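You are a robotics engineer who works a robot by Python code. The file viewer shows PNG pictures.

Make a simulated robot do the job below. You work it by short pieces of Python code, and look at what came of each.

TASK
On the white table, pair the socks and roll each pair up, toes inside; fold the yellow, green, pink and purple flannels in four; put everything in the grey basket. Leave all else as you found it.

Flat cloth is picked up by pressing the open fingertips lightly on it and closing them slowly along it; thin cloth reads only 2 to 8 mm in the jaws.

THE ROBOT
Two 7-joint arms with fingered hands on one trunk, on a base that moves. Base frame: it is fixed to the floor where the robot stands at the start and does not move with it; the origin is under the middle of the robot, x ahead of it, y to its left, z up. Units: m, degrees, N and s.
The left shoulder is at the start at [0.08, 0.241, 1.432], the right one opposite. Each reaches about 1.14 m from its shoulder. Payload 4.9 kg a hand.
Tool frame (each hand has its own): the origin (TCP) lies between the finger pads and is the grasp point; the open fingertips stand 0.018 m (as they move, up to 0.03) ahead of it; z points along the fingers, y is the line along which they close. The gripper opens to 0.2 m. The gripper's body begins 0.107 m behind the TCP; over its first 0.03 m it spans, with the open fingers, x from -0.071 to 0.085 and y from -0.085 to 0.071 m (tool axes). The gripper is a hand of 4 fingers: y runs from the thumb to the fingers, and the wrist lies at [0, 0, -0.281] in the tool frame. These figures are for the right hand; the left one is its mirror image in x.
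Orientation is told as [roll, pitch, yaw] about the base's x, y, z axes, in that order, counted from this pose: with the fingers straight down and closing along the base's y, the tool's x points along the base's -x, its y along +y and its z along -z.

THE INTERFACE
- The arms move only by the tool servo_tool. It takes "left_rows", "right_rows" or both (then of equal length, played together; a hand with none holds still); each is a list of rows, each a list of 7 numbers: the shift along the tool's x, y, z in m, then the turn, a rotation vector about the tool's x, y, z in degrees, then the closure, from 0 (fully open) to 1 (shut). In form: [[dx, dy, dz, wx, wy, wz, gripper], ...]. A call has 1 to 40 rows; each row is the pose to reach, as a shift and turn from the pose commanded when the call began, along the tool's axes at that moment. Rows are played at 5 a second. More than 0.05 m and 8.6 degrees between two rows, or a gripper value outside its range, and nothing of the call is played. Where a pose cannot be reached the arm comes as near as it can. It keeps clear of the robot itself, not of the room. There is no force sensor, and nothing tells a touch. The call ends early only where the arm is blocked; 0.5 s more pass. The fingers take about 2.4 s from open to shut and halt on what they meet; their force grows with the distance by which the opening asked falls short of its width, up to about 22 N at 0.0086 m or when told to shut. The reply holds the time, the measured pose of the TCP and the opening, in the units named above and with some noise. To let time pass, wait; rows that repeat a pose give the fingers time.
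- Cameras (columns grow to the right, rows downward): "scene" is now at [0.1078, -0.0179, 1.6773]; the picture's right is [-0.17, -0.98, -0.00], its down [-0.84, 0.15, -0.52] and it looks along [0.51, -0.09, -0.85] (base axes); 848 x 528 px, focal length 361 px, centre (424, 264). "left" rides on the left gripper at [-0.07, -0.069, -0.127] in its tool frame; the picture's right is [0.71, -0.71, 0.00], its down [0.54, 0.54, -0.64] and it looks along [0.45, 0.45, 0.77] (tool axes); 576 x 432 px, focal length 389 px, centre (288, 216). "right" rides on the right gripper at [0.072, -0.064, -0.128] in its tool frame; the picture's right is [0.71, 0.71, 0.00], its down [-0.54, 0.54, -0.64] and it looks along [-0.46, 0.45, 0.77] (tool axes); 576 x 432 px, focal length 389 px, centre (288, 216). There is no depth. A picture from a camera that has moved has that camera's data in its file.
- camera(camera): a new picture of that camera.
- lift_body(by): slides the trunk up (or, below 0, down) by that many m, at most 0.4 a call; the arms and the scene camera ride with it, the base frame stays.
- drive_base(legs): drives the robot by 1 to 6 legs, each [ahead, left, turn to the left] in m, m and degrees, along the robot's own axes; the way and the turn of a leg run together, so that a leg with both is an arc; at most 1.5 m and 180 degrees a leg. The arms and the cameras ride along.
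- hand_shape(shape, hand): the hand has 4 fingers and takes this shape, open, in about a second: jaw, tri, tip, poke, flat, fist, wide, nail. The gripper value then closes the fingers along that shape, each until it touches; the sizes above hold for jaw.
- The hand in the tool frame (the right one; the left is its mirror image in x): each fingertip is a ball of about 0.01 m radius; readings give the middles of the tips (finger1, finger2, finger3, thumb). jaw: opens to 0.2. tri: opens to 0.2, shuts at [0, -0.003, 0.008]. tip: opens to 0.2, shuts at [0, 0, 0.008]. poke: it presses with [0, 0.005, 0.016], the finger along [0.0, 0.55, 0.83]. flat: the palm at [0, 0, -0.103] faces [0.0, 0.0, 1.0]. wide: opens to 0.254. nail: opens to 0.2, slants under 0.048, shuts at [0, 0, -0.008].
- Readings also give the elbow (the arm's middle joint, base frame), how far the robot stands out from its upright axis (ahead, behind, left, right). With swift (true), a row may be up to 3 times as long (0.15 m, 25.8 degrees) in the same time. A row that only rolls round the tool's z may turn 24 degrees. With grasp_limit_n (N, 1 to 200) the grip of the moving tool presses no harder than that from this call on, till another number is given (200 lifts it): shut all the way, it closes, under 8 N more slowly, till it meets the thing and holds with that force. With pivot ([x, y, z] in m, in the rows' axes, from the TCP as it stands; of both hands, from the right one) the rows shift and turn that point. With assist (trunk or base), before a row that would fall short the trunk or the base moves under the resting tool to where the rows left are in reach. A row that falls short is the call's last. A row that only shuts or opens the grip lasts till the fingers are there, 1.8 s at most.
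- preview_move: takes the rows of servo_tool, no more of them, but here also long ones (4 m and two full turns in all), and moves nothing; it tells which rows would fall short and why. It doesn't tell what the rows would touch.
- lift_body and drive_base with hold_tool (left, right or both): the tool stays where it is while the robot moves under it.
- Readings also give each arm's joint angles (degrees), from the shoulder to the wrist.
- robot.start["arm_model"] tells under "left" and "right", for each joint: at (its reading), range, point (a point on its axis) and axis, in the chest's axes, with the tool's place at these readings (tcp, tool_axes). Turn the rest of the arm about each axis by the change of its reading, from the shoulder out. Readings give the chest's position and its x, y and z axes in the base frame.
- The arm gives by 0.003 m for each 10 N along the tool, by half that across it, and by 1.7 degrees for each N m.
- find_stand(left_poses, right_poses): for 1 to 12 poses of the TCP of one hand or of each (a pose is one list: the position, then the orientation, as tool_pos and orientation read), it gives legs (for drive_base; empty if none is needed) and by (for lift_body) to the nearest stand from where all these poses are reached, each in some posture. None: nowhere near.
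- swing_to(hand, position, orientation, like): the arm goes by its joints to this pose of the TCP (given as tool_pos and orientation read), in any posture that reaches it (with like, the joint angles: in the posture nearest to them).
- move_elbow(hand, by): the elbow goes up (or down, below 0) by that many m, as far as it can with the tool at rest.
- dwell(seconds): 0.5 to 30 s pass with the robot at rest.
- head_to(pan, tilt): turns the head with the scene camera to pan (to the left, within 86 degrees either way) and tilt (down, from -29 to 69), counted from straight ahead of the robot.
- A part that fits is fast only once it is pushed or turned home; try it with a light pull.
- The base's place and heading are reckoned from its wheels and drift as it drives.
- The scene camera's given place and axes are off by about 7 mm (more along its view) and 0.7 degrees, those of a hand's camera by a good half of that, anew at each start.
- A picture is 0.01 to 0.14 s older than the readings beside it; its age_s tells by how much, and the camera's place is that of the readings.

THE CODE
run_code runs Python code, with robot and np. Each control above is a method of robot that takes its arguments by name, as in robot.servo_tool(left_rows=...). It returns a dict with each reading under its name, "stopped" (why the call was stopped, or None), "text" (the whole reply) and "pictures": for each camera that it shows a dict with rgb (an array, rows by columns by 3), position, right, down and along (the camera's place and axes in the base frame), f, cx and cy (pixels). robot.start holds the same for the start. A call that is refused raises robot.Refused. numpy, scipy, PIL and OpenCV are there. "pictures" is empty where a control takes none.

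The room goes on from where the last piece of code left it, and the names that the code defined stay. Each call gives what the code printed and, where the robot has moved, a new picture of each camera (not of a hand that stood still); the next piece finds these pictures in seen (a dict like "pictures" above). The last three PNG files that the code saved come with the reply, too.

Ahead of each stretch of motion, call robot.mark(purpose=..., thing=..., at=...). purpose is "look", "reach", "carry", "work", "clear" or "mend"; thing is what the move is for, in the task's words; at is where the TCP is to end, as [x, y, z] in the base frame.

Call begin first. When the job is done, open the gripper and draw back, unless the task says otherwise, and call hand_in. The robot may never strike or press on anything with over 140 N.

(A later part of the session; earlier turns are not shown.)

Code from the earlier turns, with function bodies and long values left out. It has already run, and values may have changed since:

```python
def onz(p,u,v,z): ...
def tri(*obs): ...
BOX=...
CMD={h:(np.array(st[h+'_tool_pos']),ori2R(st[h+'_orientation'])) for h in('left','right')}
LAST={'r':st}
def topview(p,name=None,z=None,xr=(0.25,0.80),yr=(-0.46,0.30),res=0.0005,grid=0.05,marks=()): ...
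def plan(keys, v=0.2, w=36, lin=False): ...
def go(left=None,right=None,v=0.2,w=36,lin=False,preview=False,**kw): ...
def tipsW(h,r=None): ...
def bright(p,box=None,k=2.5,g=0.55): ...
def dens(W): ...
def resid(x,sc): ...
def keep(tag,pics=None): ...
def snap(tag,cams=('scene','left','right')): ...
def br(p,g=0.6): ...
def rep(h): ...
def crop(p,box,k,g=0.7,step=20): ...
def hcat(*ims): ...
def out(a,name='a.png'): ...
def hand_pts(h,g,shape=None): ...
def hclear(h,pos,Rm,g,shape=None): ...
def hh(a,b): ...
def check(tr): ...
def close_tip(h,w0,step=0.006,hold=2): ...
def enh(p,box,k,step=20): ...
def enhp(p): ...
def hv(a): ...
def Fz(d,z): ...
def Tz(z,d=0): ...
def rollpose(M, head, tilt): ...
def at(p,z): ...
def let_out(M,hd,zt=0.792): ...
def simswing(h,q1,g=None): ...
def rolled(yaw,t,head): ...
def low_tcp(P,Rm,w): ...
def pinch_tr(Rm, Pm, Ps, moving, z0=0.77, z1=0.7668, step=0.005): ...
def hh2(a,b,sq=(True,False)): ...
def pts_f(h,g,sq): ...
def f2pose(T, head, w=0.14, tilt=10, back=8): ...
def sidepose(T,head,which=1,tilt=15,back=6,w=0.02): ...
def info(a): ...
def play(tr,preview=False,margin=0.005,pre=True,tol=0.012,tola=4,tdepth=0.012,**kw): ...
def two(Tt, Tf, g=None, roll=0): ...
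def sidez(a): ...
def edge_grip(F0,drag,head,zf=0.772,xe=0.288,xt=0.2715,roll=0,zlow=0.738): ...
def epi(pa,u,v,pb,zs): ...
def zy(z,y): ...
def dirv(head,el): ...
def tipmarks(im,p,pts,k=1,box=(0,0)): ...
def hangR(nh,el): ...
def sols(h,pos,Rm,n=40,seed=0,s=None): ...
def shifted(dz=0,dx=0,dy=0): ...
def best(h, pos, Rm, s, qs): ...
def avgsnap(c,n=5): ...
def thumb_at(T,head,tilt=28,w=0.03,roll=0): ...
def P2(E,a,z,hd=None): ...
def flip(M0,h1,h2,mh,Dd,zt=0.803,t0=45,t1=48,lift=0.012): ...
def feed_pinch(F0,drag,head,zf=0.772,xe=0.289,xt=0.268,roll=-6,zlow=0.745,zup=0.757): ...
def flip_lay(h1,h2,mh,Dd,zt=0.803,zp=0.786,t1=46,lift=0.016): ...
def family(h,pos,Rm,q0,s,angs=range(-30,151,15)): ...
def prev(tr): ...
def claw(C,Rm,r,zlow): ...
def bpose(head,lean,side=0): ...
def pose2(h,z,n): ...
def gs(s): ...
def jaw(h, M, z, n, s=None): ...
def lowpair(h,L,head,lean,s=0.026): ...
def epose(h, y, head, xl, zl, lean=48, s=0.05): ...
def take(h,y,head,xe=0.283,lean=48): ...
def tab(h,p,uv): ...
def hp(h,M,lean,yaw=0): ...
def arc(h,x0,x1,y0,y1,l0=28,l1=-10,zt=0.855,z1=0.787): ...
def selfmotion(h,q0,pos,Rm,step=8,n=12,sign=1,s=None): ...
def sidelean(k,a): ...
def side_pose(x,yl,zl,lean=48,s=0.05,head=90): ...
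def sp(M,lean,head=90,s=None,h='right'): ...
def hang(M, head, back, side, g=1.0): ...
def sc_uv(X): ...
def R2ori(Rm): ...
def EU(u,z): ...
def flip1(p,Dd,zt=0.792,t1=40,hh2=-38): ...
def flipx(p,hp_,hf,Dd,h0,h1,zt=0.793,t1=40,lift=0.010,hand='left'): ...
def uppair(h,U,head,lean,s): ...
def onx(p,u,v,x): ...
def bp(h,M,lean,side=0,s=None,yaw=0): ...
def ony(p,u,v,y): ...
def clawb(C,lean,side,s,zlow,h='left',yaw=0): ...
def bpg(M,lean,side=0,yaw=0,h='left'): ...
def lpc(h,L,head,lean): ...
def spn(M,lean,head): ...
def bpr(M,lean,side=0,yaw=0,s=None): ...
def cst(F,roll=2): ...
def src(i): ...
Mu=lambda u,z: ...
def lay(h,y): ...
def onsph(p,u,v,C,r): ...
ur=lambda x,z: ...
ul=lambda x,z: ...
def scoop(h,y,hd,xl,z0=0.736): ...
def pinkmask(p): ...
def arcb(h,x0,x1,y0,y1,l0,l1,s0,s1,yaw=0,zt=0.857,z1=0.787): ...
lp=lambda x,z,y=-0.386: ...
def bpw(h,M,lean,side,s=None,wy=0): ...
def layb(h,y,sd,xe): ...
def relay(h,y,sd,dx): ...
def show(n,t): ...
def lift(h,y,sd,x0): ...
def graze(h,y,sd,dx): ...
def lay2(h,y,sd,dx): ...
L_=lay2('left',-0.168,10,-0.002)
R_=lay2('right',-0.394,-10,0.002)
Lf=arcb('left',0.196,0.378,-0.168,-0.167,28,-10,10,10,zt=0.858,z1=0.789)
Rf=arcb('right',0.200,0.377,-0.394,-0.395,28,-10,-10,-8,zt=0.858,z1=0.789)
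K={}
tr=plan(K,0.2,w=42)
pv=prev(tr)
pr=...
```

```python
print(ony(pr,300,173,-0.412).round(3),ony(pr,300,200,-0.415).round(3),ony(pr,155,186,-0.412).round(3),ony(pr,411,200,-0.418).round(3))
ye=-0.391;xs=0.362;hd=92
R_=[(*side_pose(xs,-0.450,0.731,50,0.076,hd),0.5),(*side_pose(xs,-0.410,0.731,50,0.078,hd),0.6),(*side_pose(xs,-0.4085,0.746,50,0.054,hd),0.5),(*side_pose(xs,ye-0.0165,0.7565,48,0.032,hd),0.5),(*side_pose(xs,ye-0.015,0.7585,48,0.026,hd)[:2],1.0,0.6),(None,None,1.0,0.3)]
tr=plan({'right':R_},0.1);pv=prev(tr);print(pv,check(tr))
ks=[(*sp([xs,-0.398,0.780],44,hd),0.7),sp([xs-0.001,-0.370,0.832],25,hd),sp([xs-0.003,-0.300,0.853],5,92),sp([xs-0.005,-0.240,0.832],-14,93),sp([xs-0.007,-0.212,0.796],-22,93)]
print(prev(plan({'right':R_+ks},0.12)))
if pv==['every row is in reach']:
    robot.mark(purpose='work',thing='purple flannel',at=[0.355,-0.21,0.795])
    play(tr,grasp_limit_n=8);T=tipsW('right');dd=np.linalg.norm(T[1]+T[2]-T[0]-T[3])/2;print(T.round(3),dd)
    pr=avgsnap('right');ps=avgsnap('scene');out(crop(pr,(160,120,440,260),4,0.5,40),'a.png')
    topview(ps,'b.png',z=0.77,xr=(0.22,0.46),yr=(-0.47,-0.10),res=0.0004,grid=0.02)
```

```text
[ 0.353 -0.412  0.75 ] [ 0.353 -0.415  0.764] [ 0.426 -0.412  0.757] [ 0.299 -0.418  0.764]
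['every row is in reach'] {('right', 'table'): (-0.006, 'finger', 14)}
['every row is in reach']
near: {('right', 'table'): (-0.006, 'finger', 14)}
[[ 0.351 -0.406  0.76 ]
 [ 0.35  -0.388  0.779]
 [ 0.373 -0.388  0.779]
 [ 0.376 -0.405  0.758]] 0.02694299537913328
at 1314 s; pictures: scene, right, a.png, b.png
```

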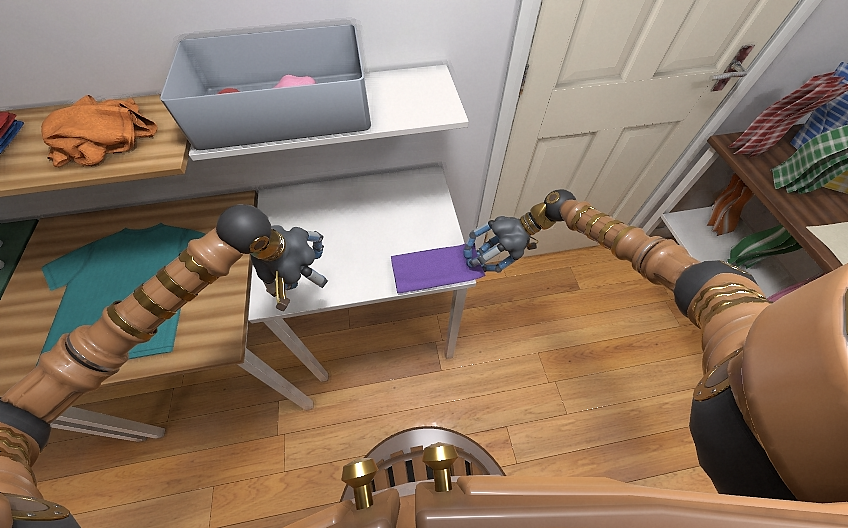

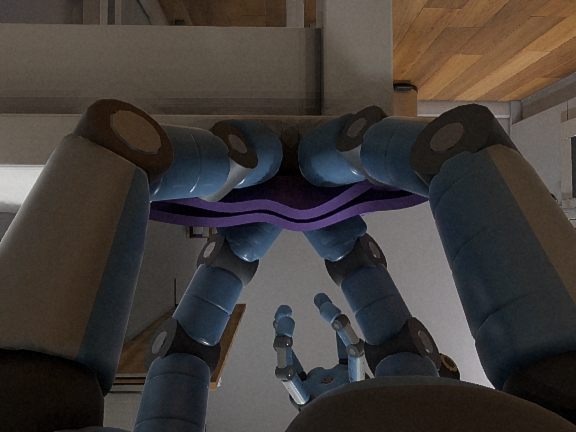

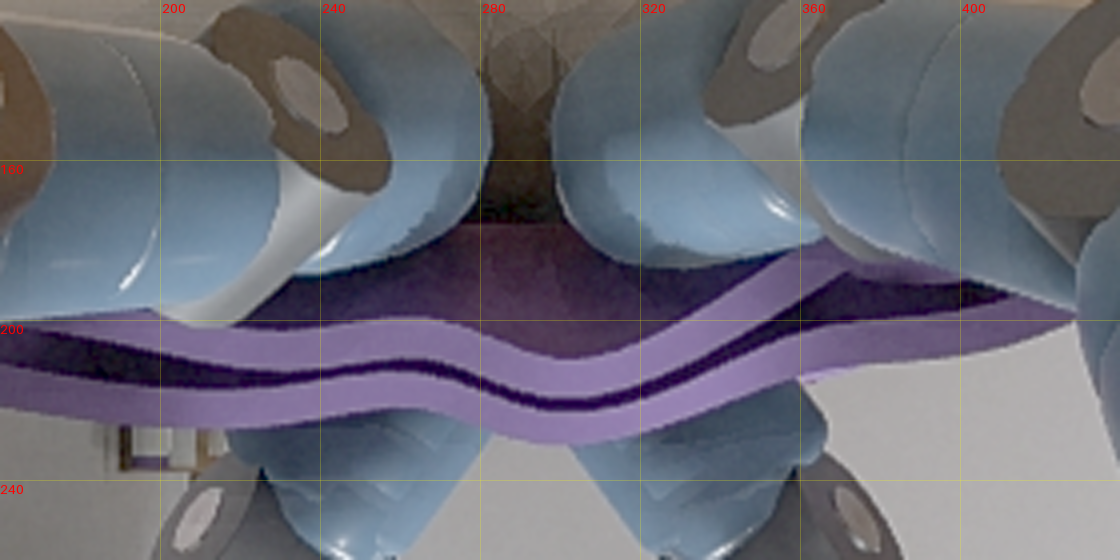

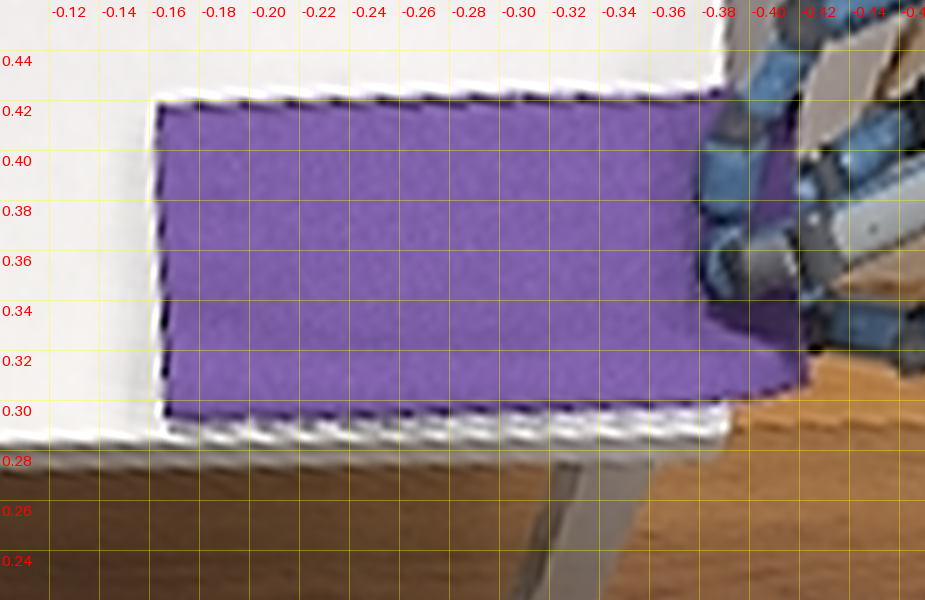

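```python
ks=[(*sp([xs,-0.398,0.780],44,hd),0.7),sp([xs-0.001,-0.370,0.832],25,hd),sp([xs-0.003,-0.300,0.853],5,92),sp([xs-0.005,-0.240,0.832],-14,93),sp([xs-0.006,-0.211,0.796],-22,93)]
tr=plan({'right':ks},v=0.11);pv=prev(tr);print(pv,check(tr))
if pv==['every row is in reach']:
    play(tr);T=tipsW('right');dd=np.linalg.norm(T[1]+T[2]-T[0]-T[3])/2;print(T.round(3),dd)
    pr=avgsnap('right');ps=avgsnap('scene',6)
    topview(ps,'b.png',z=0.775,xr=(0.22,0.46),yr=(-0.40,-0.06),res=0.0004,grid=0.02)
    topview(pr,'a.png',z=0.77,xr=(0.22,0.46),yr=(-0.34,-0.10),res=0.0004,grid=0.02)
```

```text
['every row is in reach'] {('right', 'table'): (-0.006, 'finger', 0)}
near: {('right', 'table'): (-0.006, 'finger', 0)}
[[ 0.346 -0.222  0.801]
 [ 0.347 -0.2    0.794]
 [ 0.364 -0.197  0.792]
 [ 0.369 -0.221  0.799]] 0.02398833049630588
at 1318 s; pictures: scene, right, b.png, a.png
```

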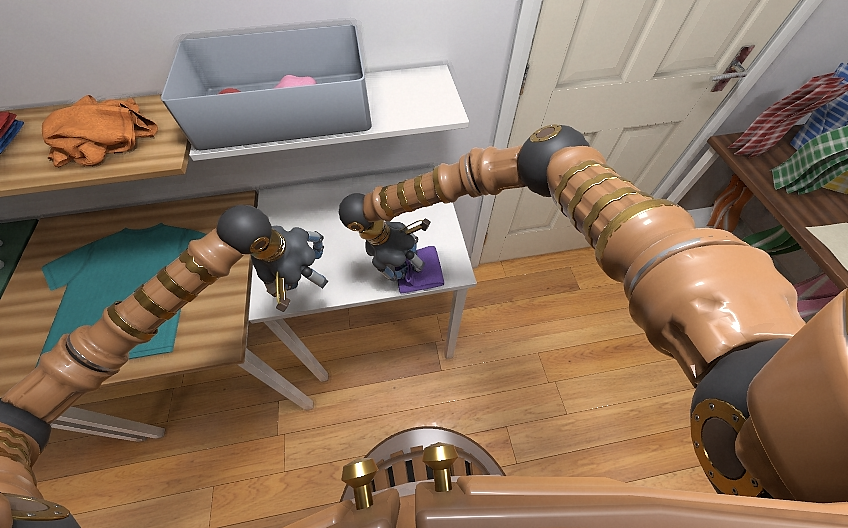

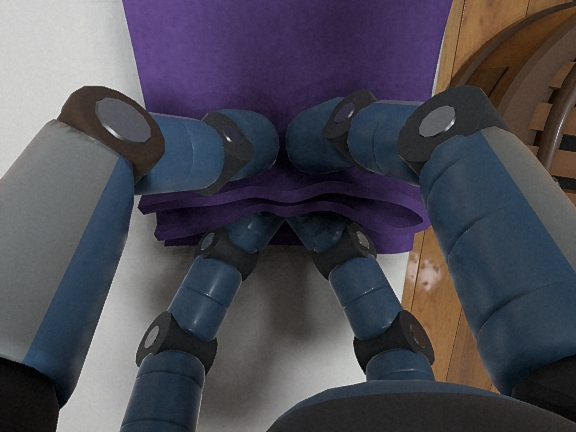

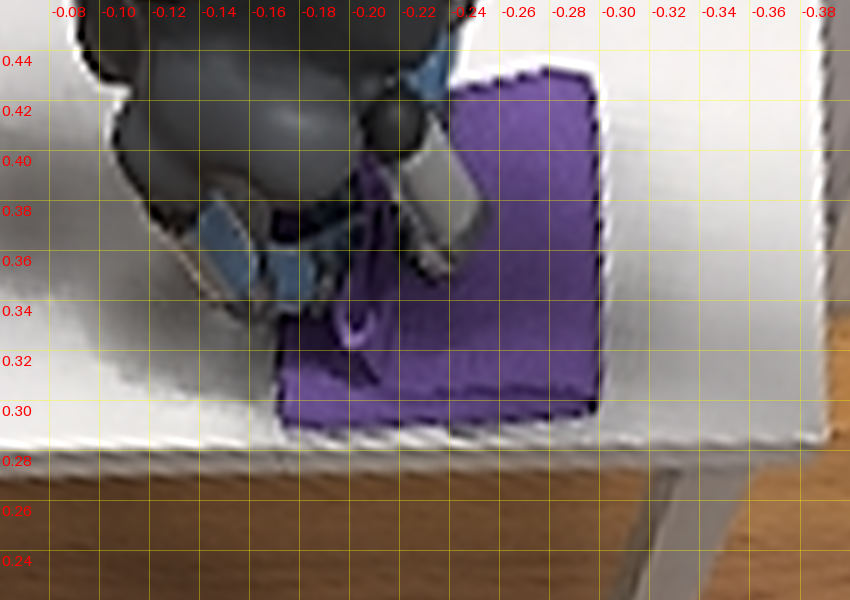

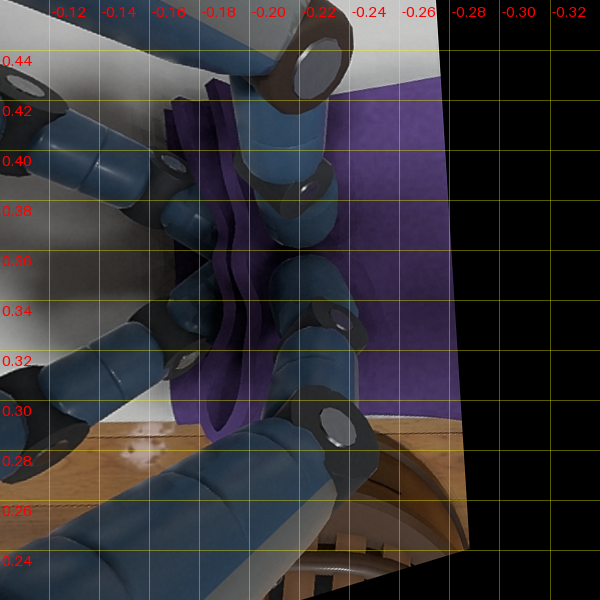

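```python
P,Rm=CMD['right'];P=P+[-0.002,0.006,0]
R_=[(P,Rm,1.0,0.3),(P+[0,0.004,0.004],Rm,gs(0.032),0.5),(P+[-0.002,0.028,0.014],Rm,gs(0.07),0.8),(P+[-0.002,0.03,0.075],sp([0,0,0],-8,92)[1],gs(0.07),0.6),(P+[0.01,-0.10,0.15],sp([0,0,0],15,62)[1],gs(0.06),0.6),lowpair('right',[0.36,-0.46,1.0],30,25,0.06)]
tr=plan({'right':R_},v=0.2);pv=prev(tr);print(pv,check(tr))
if pv==['every row is in reach']:
    robot.mark(purpose='clear',thing='purple flannel',at=[0.36,-0.46,1.0])
    play(tr,grasp_limit_n=200);print(LAST['r']['right_joint angles'])
    pr=avgsnap('right');ps=avgsnap('scene',8);pl=avgsnap('left')
    topview(ps,'b.png',z=0.778,xr=(0.22,0.46),yr=(-0.36,-0.08),res=0.0003,grid=0.02)
```

```text
['every row is in reach'] {('right', 'table'): (0.017, 'finger', 2)}
near: {('right', 'table'): (0.017, 'finger', 2)}
[71.7, 73.7, -100.5, 117.5, 62.5, -64.4, -25.3]
at 1323 s; pictures: scene, right, b.png
```

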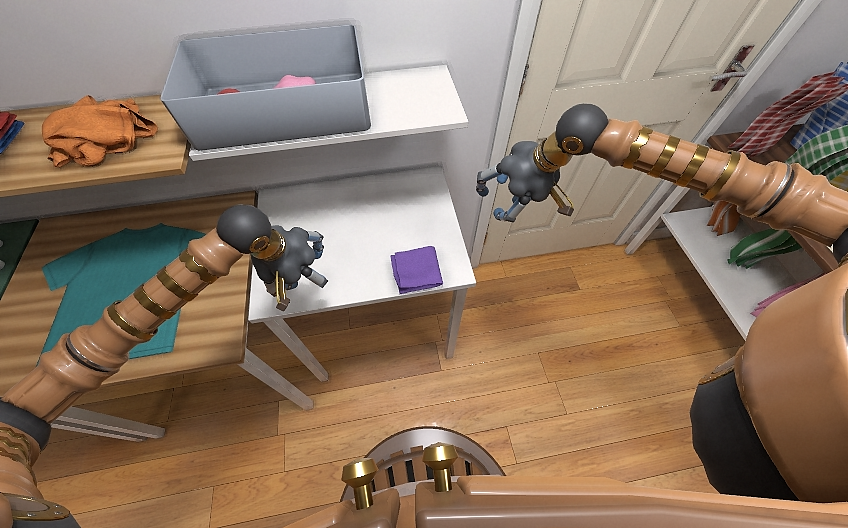

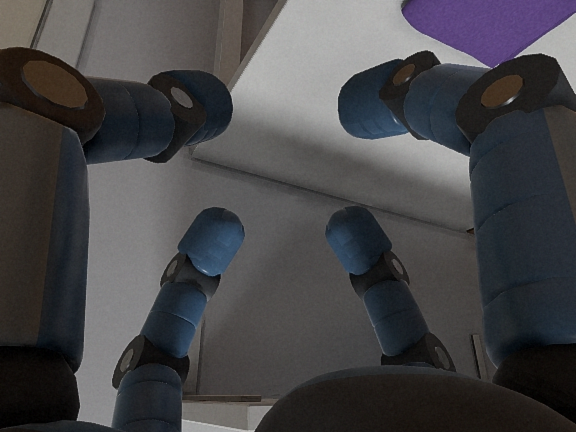

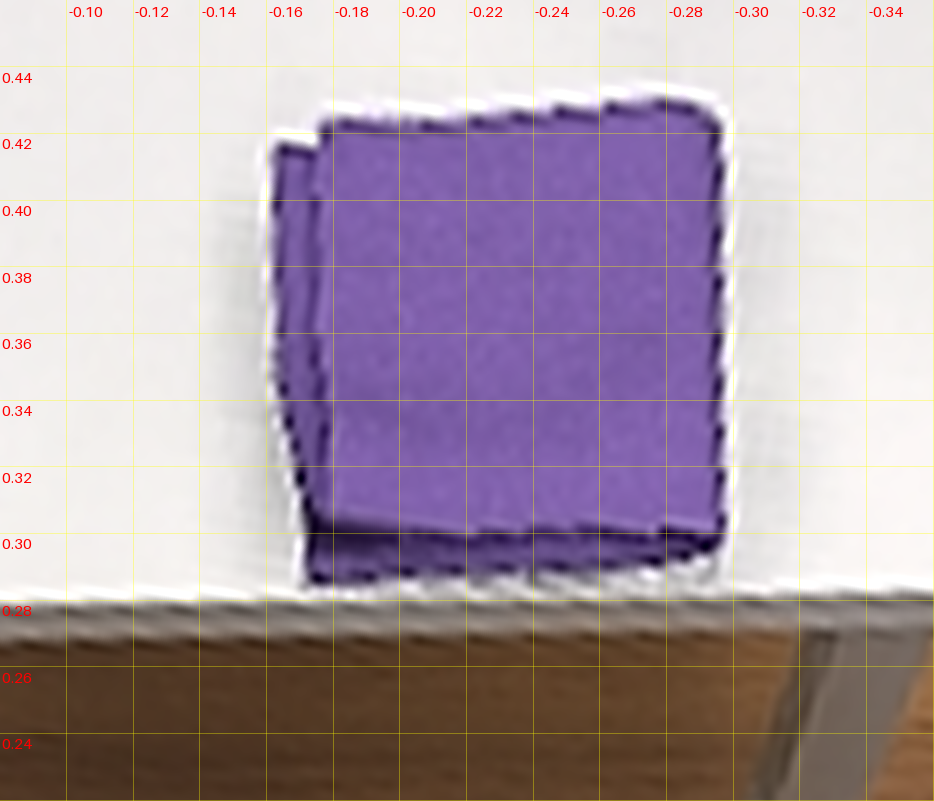

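```python
y=-0.234;hd=3
ks=[uppair('left',[0.305,-0.10,0.87],8,30,0.078),uppair('left',[0.318,y,0.822],hd,40,0.086),(*uppair('left',[0.329,y,0.797],hd,43,0.087),0.45),(*uppair('left',[0.329,y,0.7835],hd,43,0.087),0.45),(*uppair('left',[0.296,y,0.7835],hd,43,0.087),1.1)]
tr=plan({'left':ks},0.18,w=40);pv=prev(tr);print(pv,check(tr))
if pv==['every row is in reach']:
    robot.mark(purpose='reach',thing='purple flannel',at=[0.27,y,0.76])
    play(tr);print(tipsW('left').round(3))
    ps=avgsnap('scene',6);pl=avgsnap('left')
    topview(ps,'b.png',z=0.778,xr=(0.20,0.44),yr=(-0.36,-0.08),res=0.0004,grid=0.02)
    out(crop(pl,(60,60,520,340),2.5,0.55,40),'a.png')
```

```text
['every row is in reach'] {('left', 'table'): (0.005, 'finger', 11)}
near: {('left', 'table'): (0.005, 'finger', 11)}
[[ 0.235 -0.28   0.725]
 [ 0.298 -0.278  0.785]
 [ 0.293 -0.19   0.785]
 [ 0.231 -0.194  0.725]]
at 1328 s; pictures: scene, left, b.png, a.png
```

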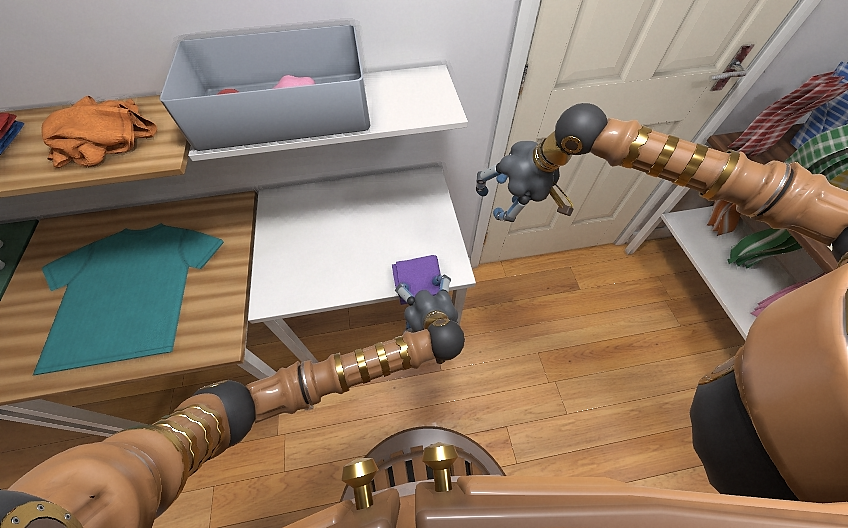

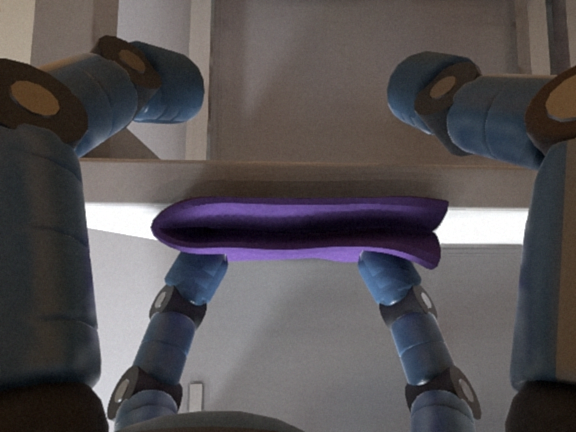

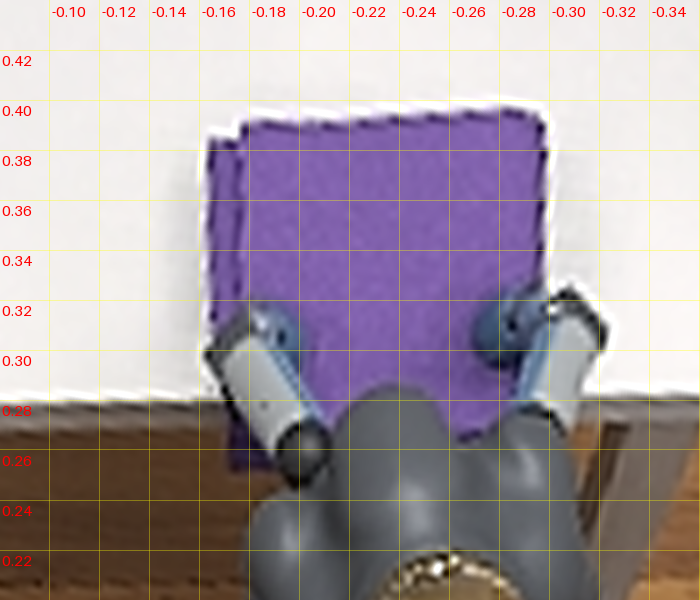

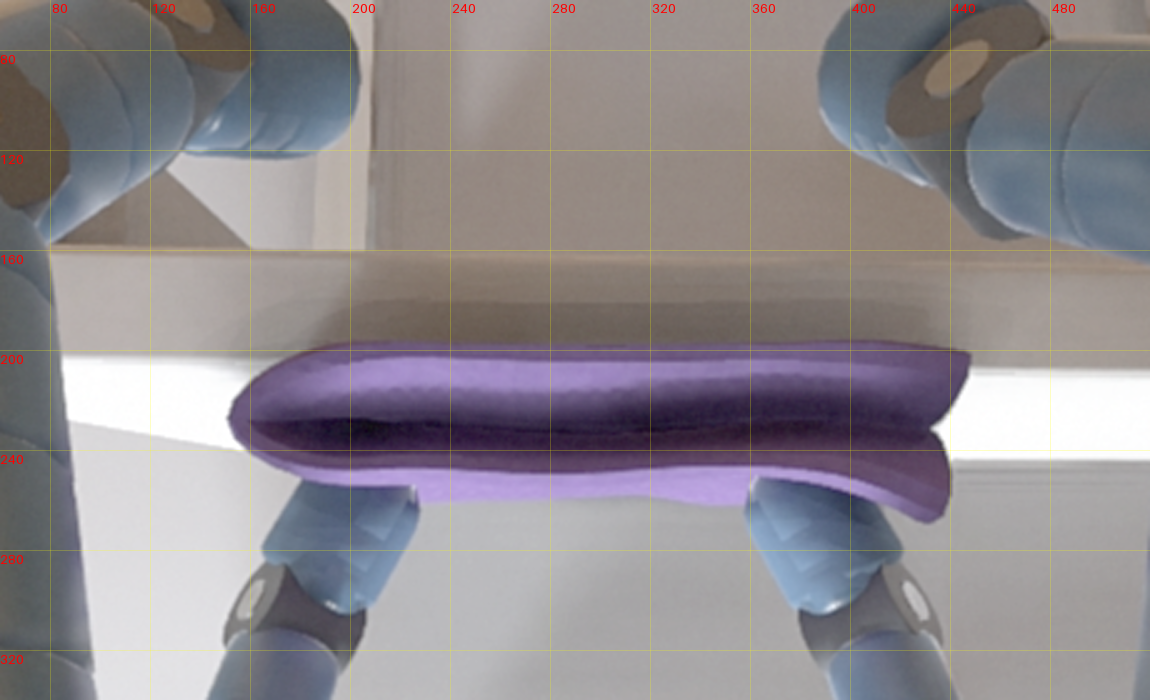

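```python
a=lowpair('left',[0.2665,y-0.001,0.758],hd,49,0.034)
ks=[(*uppair('left',[0.298,y,0.798],hd,44,0.085),0.4),(*uppair('left',[0.315,y,0.799],hd,46,0.078),0.45),(*lowpair('left',[0.267,y-0.001,0.748],hd,49,0.058),0.6),(a[0],a[1],1.0,1.0),(None,None,1.0,0.4)]
robot.mark(purpose='carry',thing='purple flannel',at=[0.616,0.022,1.201])
go(left=ks,v=0.1,grasp_limit_n=200)
T=tipsW('left');dd=np.linalg.norm((T[1]+T[2]-T[0]-T[3])/2);print(T.round(4),dd)
pl0=avgsnap('left');M=T.mean(0);yb=0.022
if dd>0.024:
    ks=[(*bp('left',M+[-0.002,0,0.035],46,yaw=2),0.6),bp('left',[0.30,-0.19,0.93],40),bp('left',[0.36,-0.10,1.18],36),bp('left',[0.44,-0.02,1.385],36),bp('left',[0.56,0.012,1.398],36,1),bp('left',[0.675,yb,1.37],33,1),bp('left',[0.712,yb,1.303],28,1)]
    tr=plan({'left':ks},0.17);pv=prev(tr);print(pv,check(tr))
    if pv==['every row is in reach']:
        play(tr);rep('left')
        ps=avgsnap('scene');pl=avgsnap('left')
        out(hcat(bright(pl0,None,1.3,0.55),bright(pl,None,1.3,0.55)),'a.png');out(crop(ps,(200,0,400,130),5,0.7,20),'b.png')
else: out(bright(pl0,None,2,0.55),'a.png')
```

```text
near: {('left', 'table'): (-0.003, 'finger', 12)}
[[ 0.2664 -0.2443  0.7649]
 [ 0.2843 -0.2447  0.7844]
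 [ 0.2824 -0.2221  0.7843]
 [ 0.2648 -0.2195  0.7615]] 0.0276604862574757
['every row is in reach'] {('left', 'table'): (0.004, 'finger', 0)}
near: {('left', 'table'): (0.004, 'finger', 0)}
left lag [-0.2  1.1  0.4] tipz [1.2984 1.3121 1.3113 1.2957] open 0.0343 [[-0.017, -0.0031, 0.0032], [0.0015, 0.0168, 0.0023], [0.0171, 0.0013, 0.0028], [0.0003, -0.0215, 0.0054]]
at 1339 s; pictures: scene, left, a.png, b.png
```

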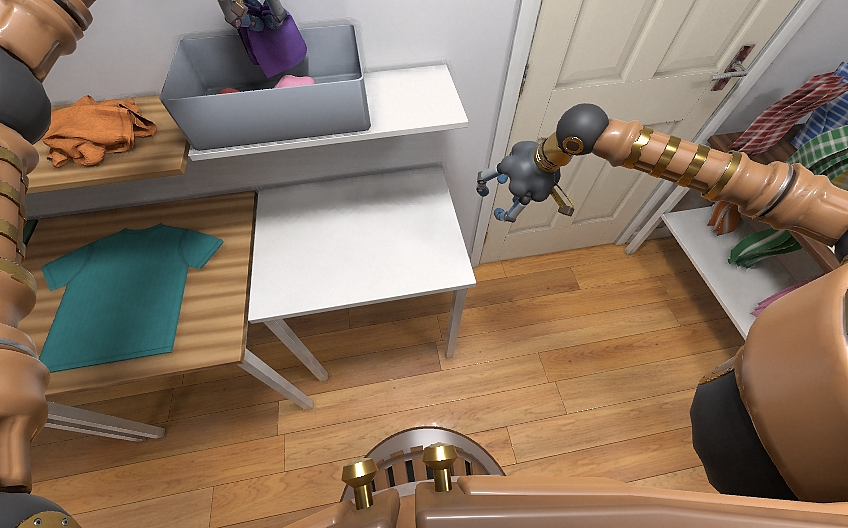

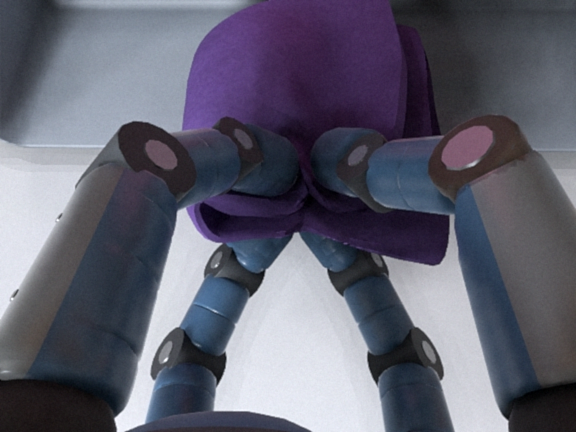

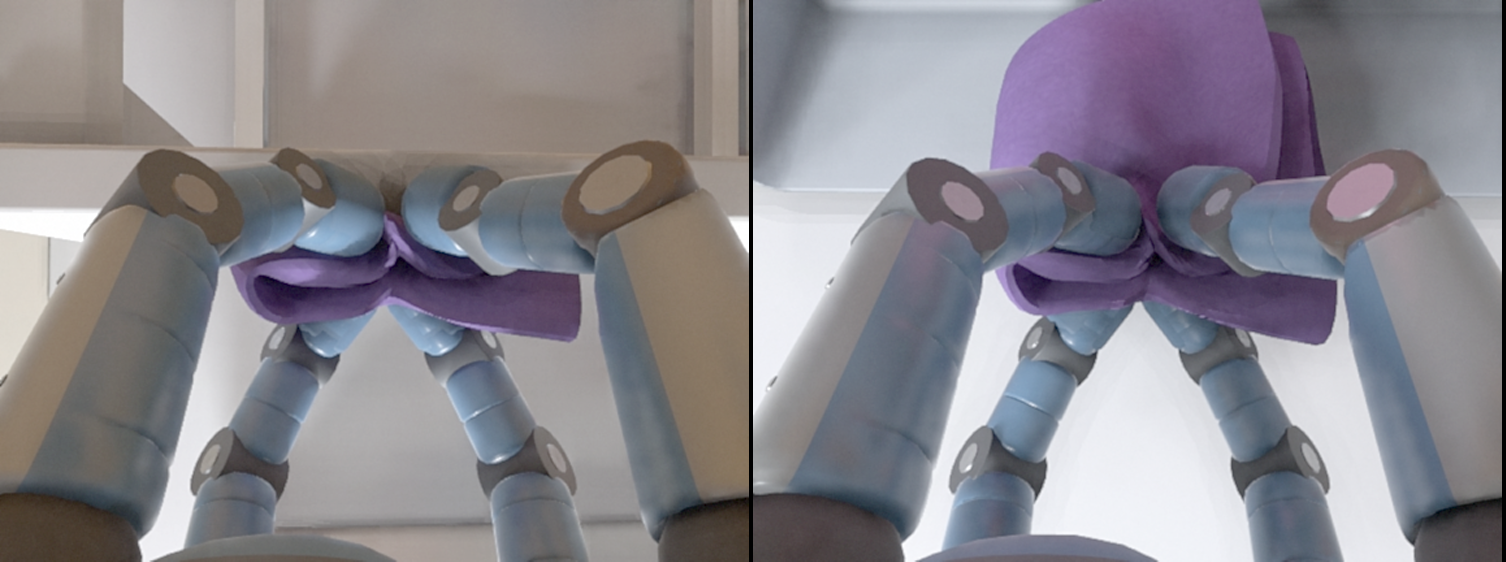

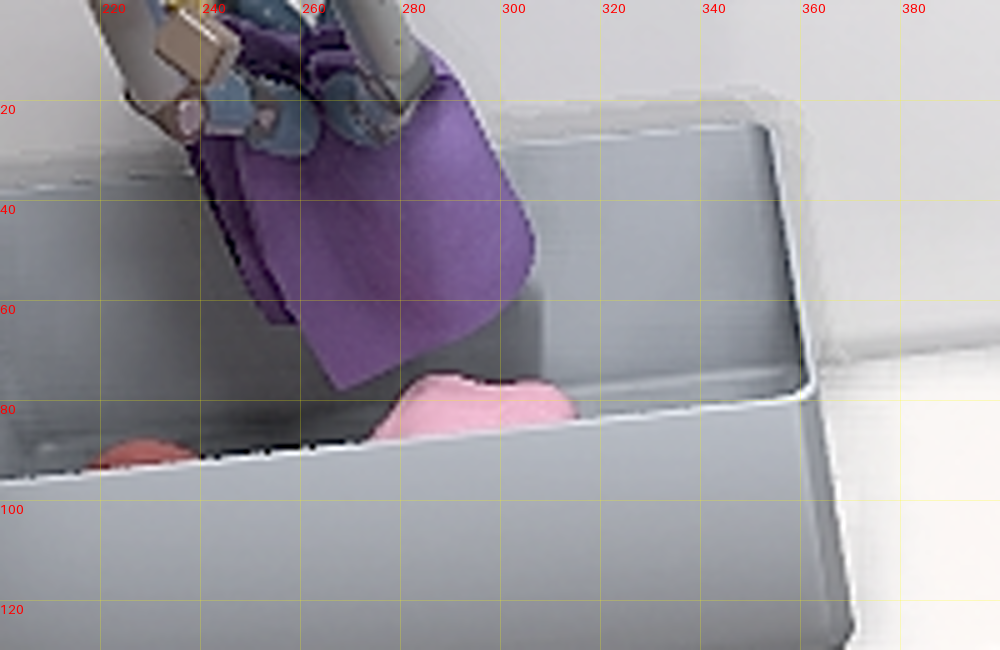

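```python
print(tipsW('left').mean(0).round(3))
for uv in[(268,78),(255,65),(305,55)]:
    print(uv,[onx(ps,*uv,x).round(3) for x in(0.68,0.70,0.72,0.74)])
print(tri((ps,255,65),(pl,415,28)))
print([onz(ps,289,75,z).round(3) for z in(1.15,1.16,1.17,1.18)],[onz(ps,308,77,z).round(3) for z in(1.15,1.16,1.17,1.18)])
```

```text
[0.71  0.025 1.304]
(268, 78) [array([0.68 , 0.057, 1.189]), array([0.7  , 0.063, 1.178]), array([0.72 , 0.068, 1.167]), array([0.74 , 0.073, 1.155])]
(255, 65) [array([0.68 , 0.074, 1.221]), array([0.7  , 0.08 , 1.211]), array([0.72 , 0.086, 1.2  ]), array([0.74 , 0.091, 1.189])]
(305, 55) [array([ 0.68 , -0.039,  1.233]), array([ 0.7  , -0.036,  1.222]), array([ 0.72 , -0.033,  1.212]), array([ 0.74 , -0.03 ,  1.202])]
(array([0.7234, 0.0872, 1.1984]), [0.0007, 0.0007])
[array([0.754, 0.024, 1.15 ]), array([0.736, 0.02 , 1.16 ]), array([0.718, 0.017, 1.17 ]), array([0.7  , 0.013, 1.18 ])] [array([ 0.736, -0.023,  1.15 ]), array([ 0.719, -0.026,  1.16 ]), array([ 0.702, -0.029,  1.17 ]), array([ 0.684, -0.031,  1.18 ])]
at 1339 s; pictures: none, as the robot has not moved
```

```python
ks=[(*bp('left',[0.724,yb,1.296],39,1),0.7),bp('left',[0.698,yb,1.275],36,1),bp('left',[0.670,yb,1.256],27,1),bp('left',[0.643,yb,1.226],13,1),(*bp('left',[0.616,yb,1.202],1,1),0.8)]
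rl=[(*bp('left',[0.620,yb,1.209],0,1,s=0.052),0.8),(*bp('left',[0.622,yb,1.243],0,1,s=0.056),0.7),bp('left',[0.60,yb,1.32],-3,1,s=0.07)]
tr=plan({'left':ks+rl},0.08);pv=prev(tr);print(pv,check(tr))
try: print(check(tr,0.04))
except Exception as e: print(e)
print(BOX)
```

```text
['every row is in reach'] {('left', 'wall'): (0.024, 'finger', 1), ('left', 'bF'): (0.014, 'finger', 19)}
check() takes 1 positional argument but 2 were given
{'shelf': ([0.528, -0.4, 1.105], [0.78, 0.245, 1.125]), 'wshelf': ([0.475, 0.247, 1.08], [0.78, 1.3, 1.13]), 'wall': ([0.768, -2, 0], [1.0, 2, 3]), 'table': ([0.283, -0.396, 0.73], [0.78, 0.243, 0.7627]), 'wtable': ([0.17, 0.25, 0.7], [0.78, 1.1, 0.765]), 'bF': ([0.535, -0.168, 1.12], [0.545, 0.232, 1.25]), 'bB': ([0.752, -0.168, 1.12], [0.762, 0.232, 1.25]), 'bR': ([0.535, -0.168, 1.12], [0.762, -0.158, 1.25]), 'bL': ([0.535, 0.222, 1.12], [0.762, 0.232, 1.25])}
at 1339 s; pictures: scene
```

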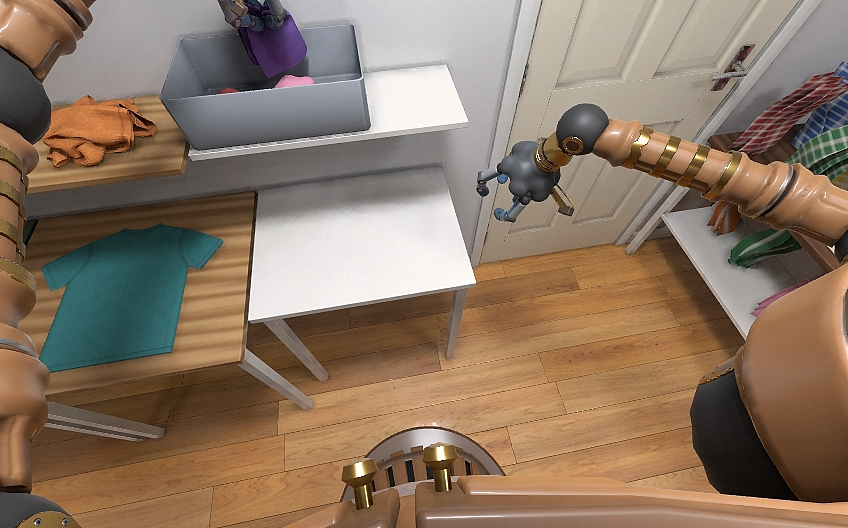

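```python
ks=[(*bp('left',[0.716,yb,1.292],36,1),0.6),bp('left',[0.694,yb,1.273],34,1),bp('left',[0.668,yb,1.254],26,1),bp('left',[0.642,yb,1.225],13,1),(*bp('left',[0.616,yb,1.202],1,1),0.8)]
tr=plan({'left':ks},0.07);pv=prev(tr);print(pv,check(tr))
if pv==['every row is in reach']:
    play(tr);rep('left');pl0=avgsnap('left');ps=avgsnap('scene',6)
    out(bright(pl0,None,2,0.55),'a.png');out(crop(ps,(200,0,400,130),5,0.7,20),'b.png')
```

```text
['every row is in reach'] {('left', 'bF'): (0.017, 'finger', 15)}
near: {('left', 'bF'): (0.017, 'finger', 15)}
left lag [ 0.2  0.9 -0.2] tipz [1.2025 1.2055 1.2045 1.1995] open 0.034 [[-0.0169, -0.0047, 0.0042], [0.001, 0.0155, 0.0018], [0.0163, 0.0013, 0.0023], [-0.0007, -0.0225, 0.0066]]
at 1344 s; pictures: scene, left, a.png, b.png
```

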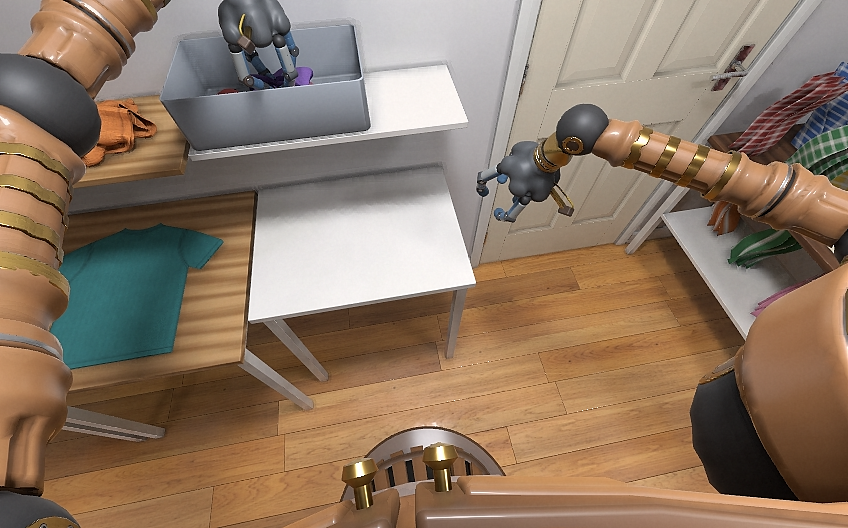

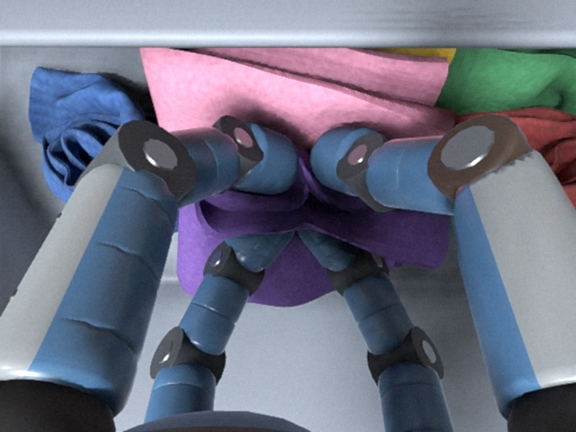

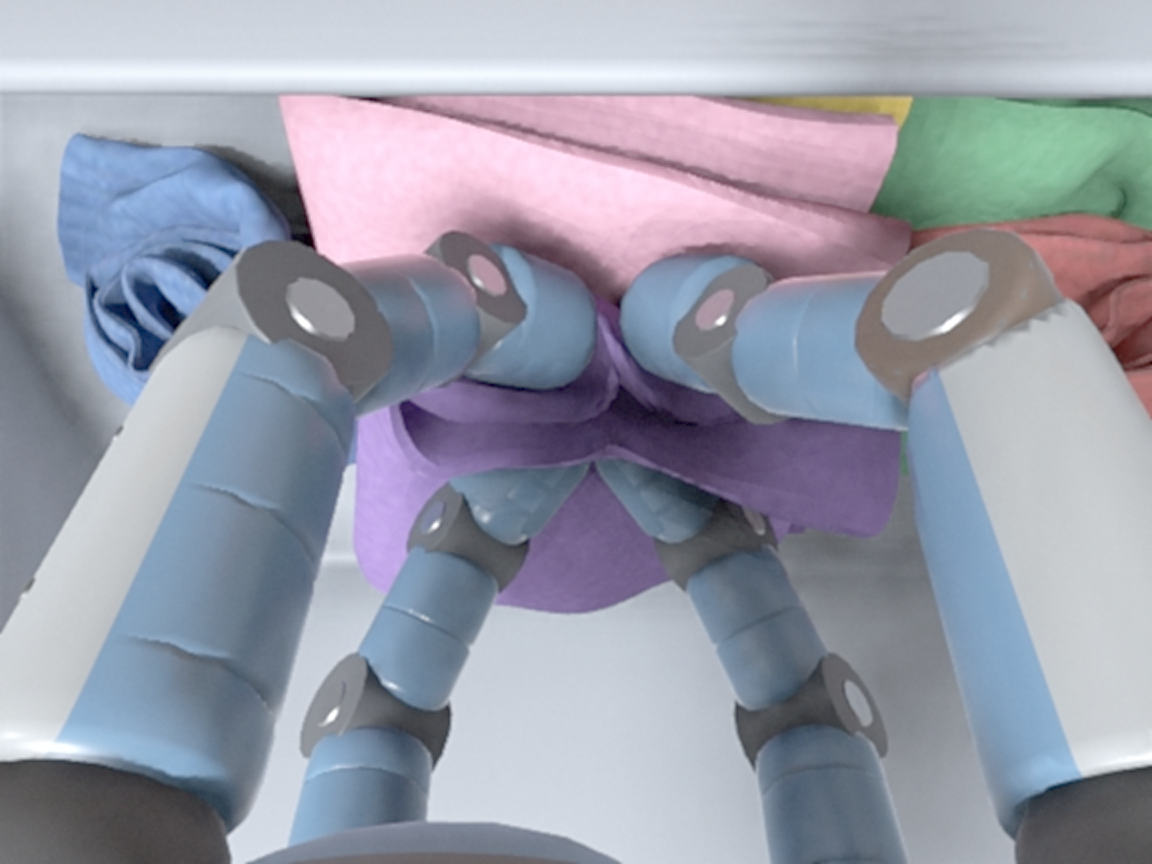

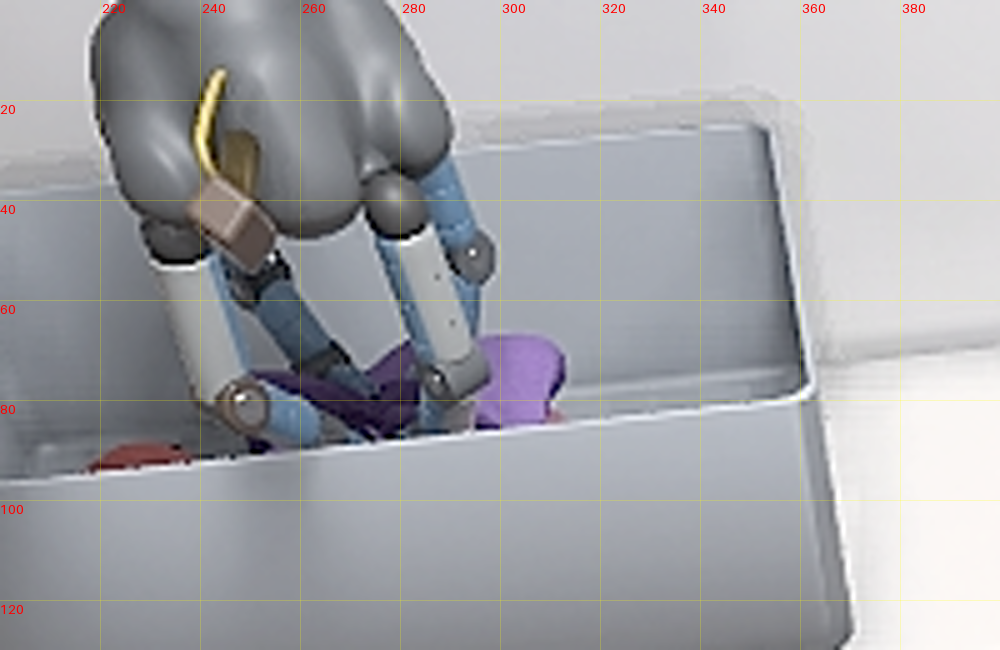

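```python
rl=[(*bp('left',[0.617,yb,1.208],0,1,s=0.052),0.8),(*bp('left',[0.619,yb,1.243],0,1,s=0.056),0.7),bp('left',[0.60,yb,1.33],-3,1,s=0.075)]
tr=plan({'left':rl},0.12);pv=prev(tr);print(pv,check(tr))
if pv==['every row is in reach']:
    robot.mark(purpose='clear',thing='purple flannel',at=[0.60,yb,1.33])
    play(tr);rep('left')
    pl=avgsnap('left',6);ps=avgsnap('scene',8)
    out(bright(pl,None,2,0.6),'a.png')
    topview(pl,'b.png',z=1.18,xr=(0.53,0.78),yr=(-0.16,0.22),res=0.0004,grid=0.02)
```

```text
['every row is in reach'] {('left', 'bF'): (0.011, 'finger', 3)}
near: {('left', 'bF'): (0.011, 'finger', 3)}
left lag [0.1 0.6 0.6] tipz [1.3304 1.3259 1.3245 1.3289] open 0.0858 [[-0.0525, -0.0003, 0.0077], [0.0004, 0.0514, 0.0086], [0.0522, -0.0006, 0.0087], [0.0, -0.0526, 0.0078]]
at 1347 s; pictures: scene, left, a.png, b.png
```

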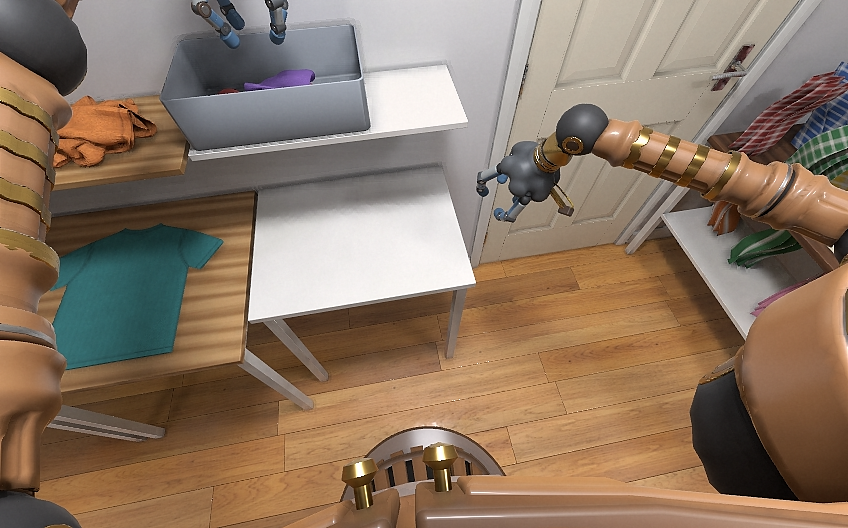

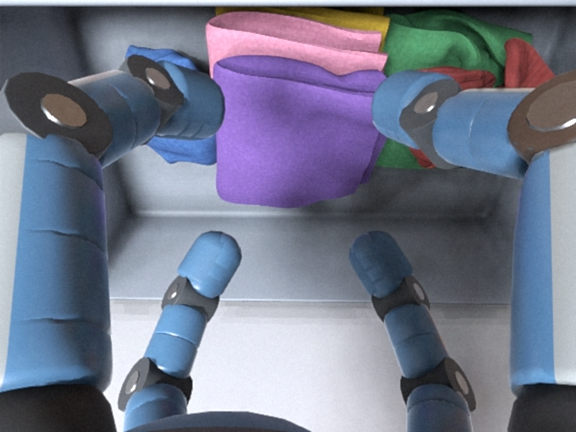

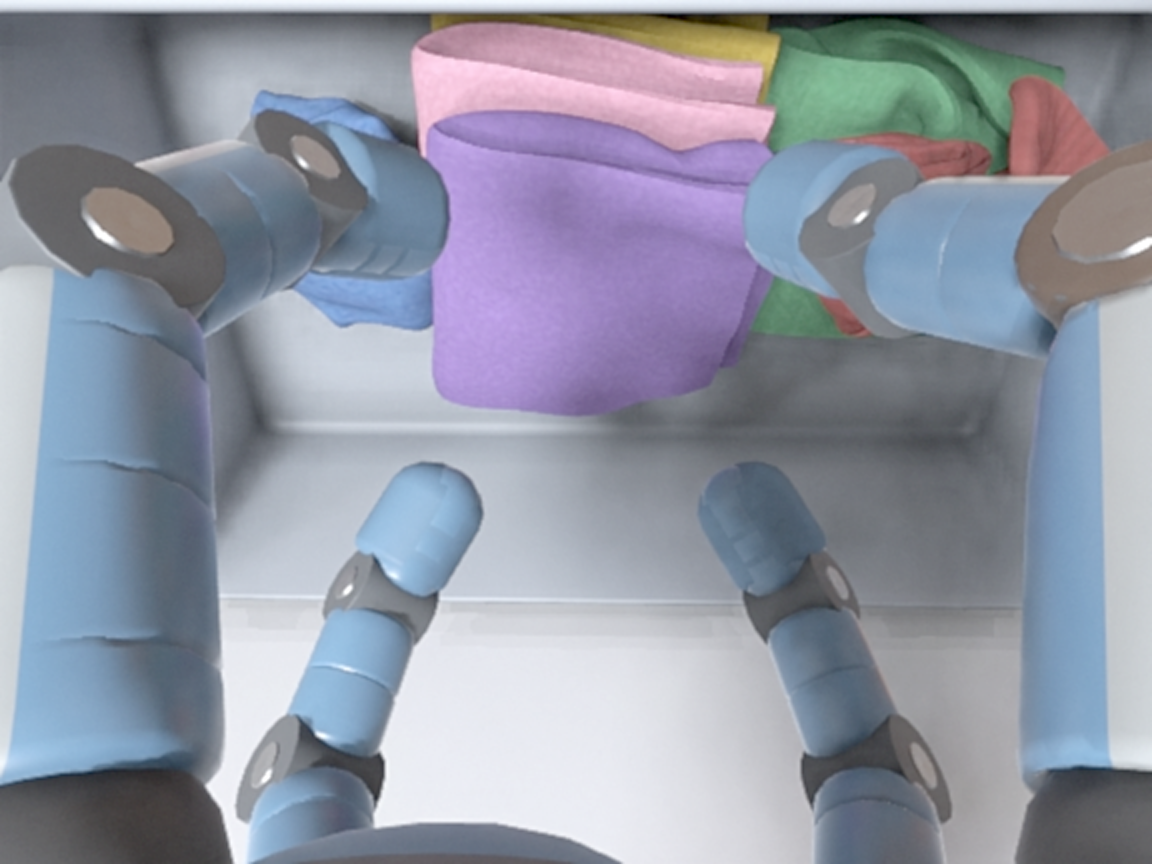

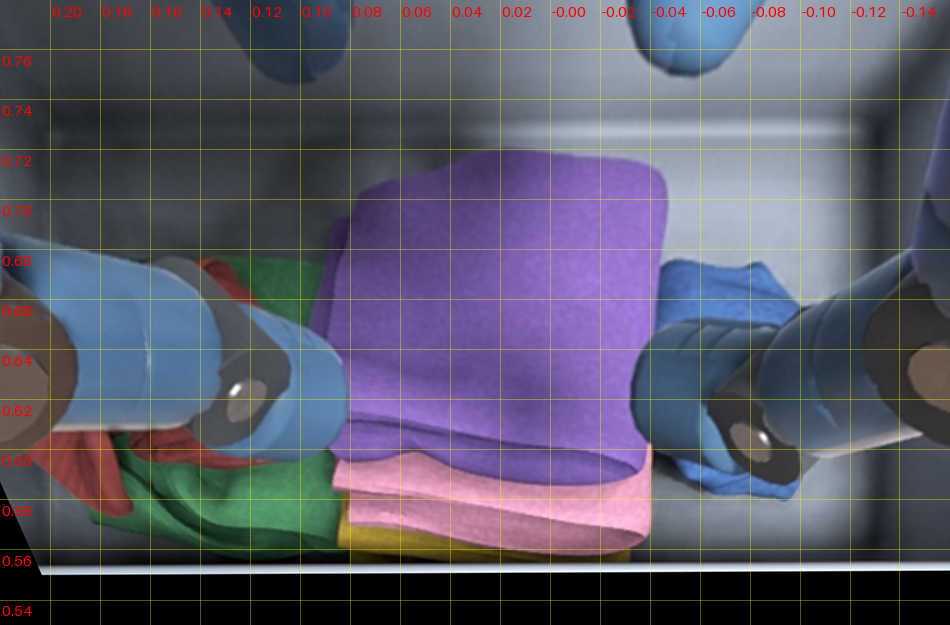

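```python
k=bp('left',[0.575,0.06,1.37],-8,1)
ks=[(k[0],k[1],0.0,1.4)]
tr=plan({'left':ks},0.12);pv=prev(tr);print(pv,check(tr))
if pv==['every row is in reach']:
    robot.mark(purpose='clear',thing='grey basket',at=[0.575,0.06,1.37])
    play(tr);rep('left')
    pl=avgsnap('left',8)
    out(crop(pl,(60,0,540,260),2.8,0.65,40),'a.png')
    topview(pl,'b.png',z=1.15,xr=(0.53,0.78),yr=(-0.16,0.23),res=0.00035,grid=0.02)
```

```text
['every row is in reach'] {}
left lag [-0.4  1.  -1.6] tipz [1.3772 1.3558 1.3537 1.3751] open 0.1996 [[-0.1105, 0.0002, 0.0084], [0.0004, 0.1099, 0.0079], [0.1095, -0.0003, 0.0078], [0.0001, -0.111, 0.0082]]
at 1349 s; pictures: scene, left, a.png, b.png
```

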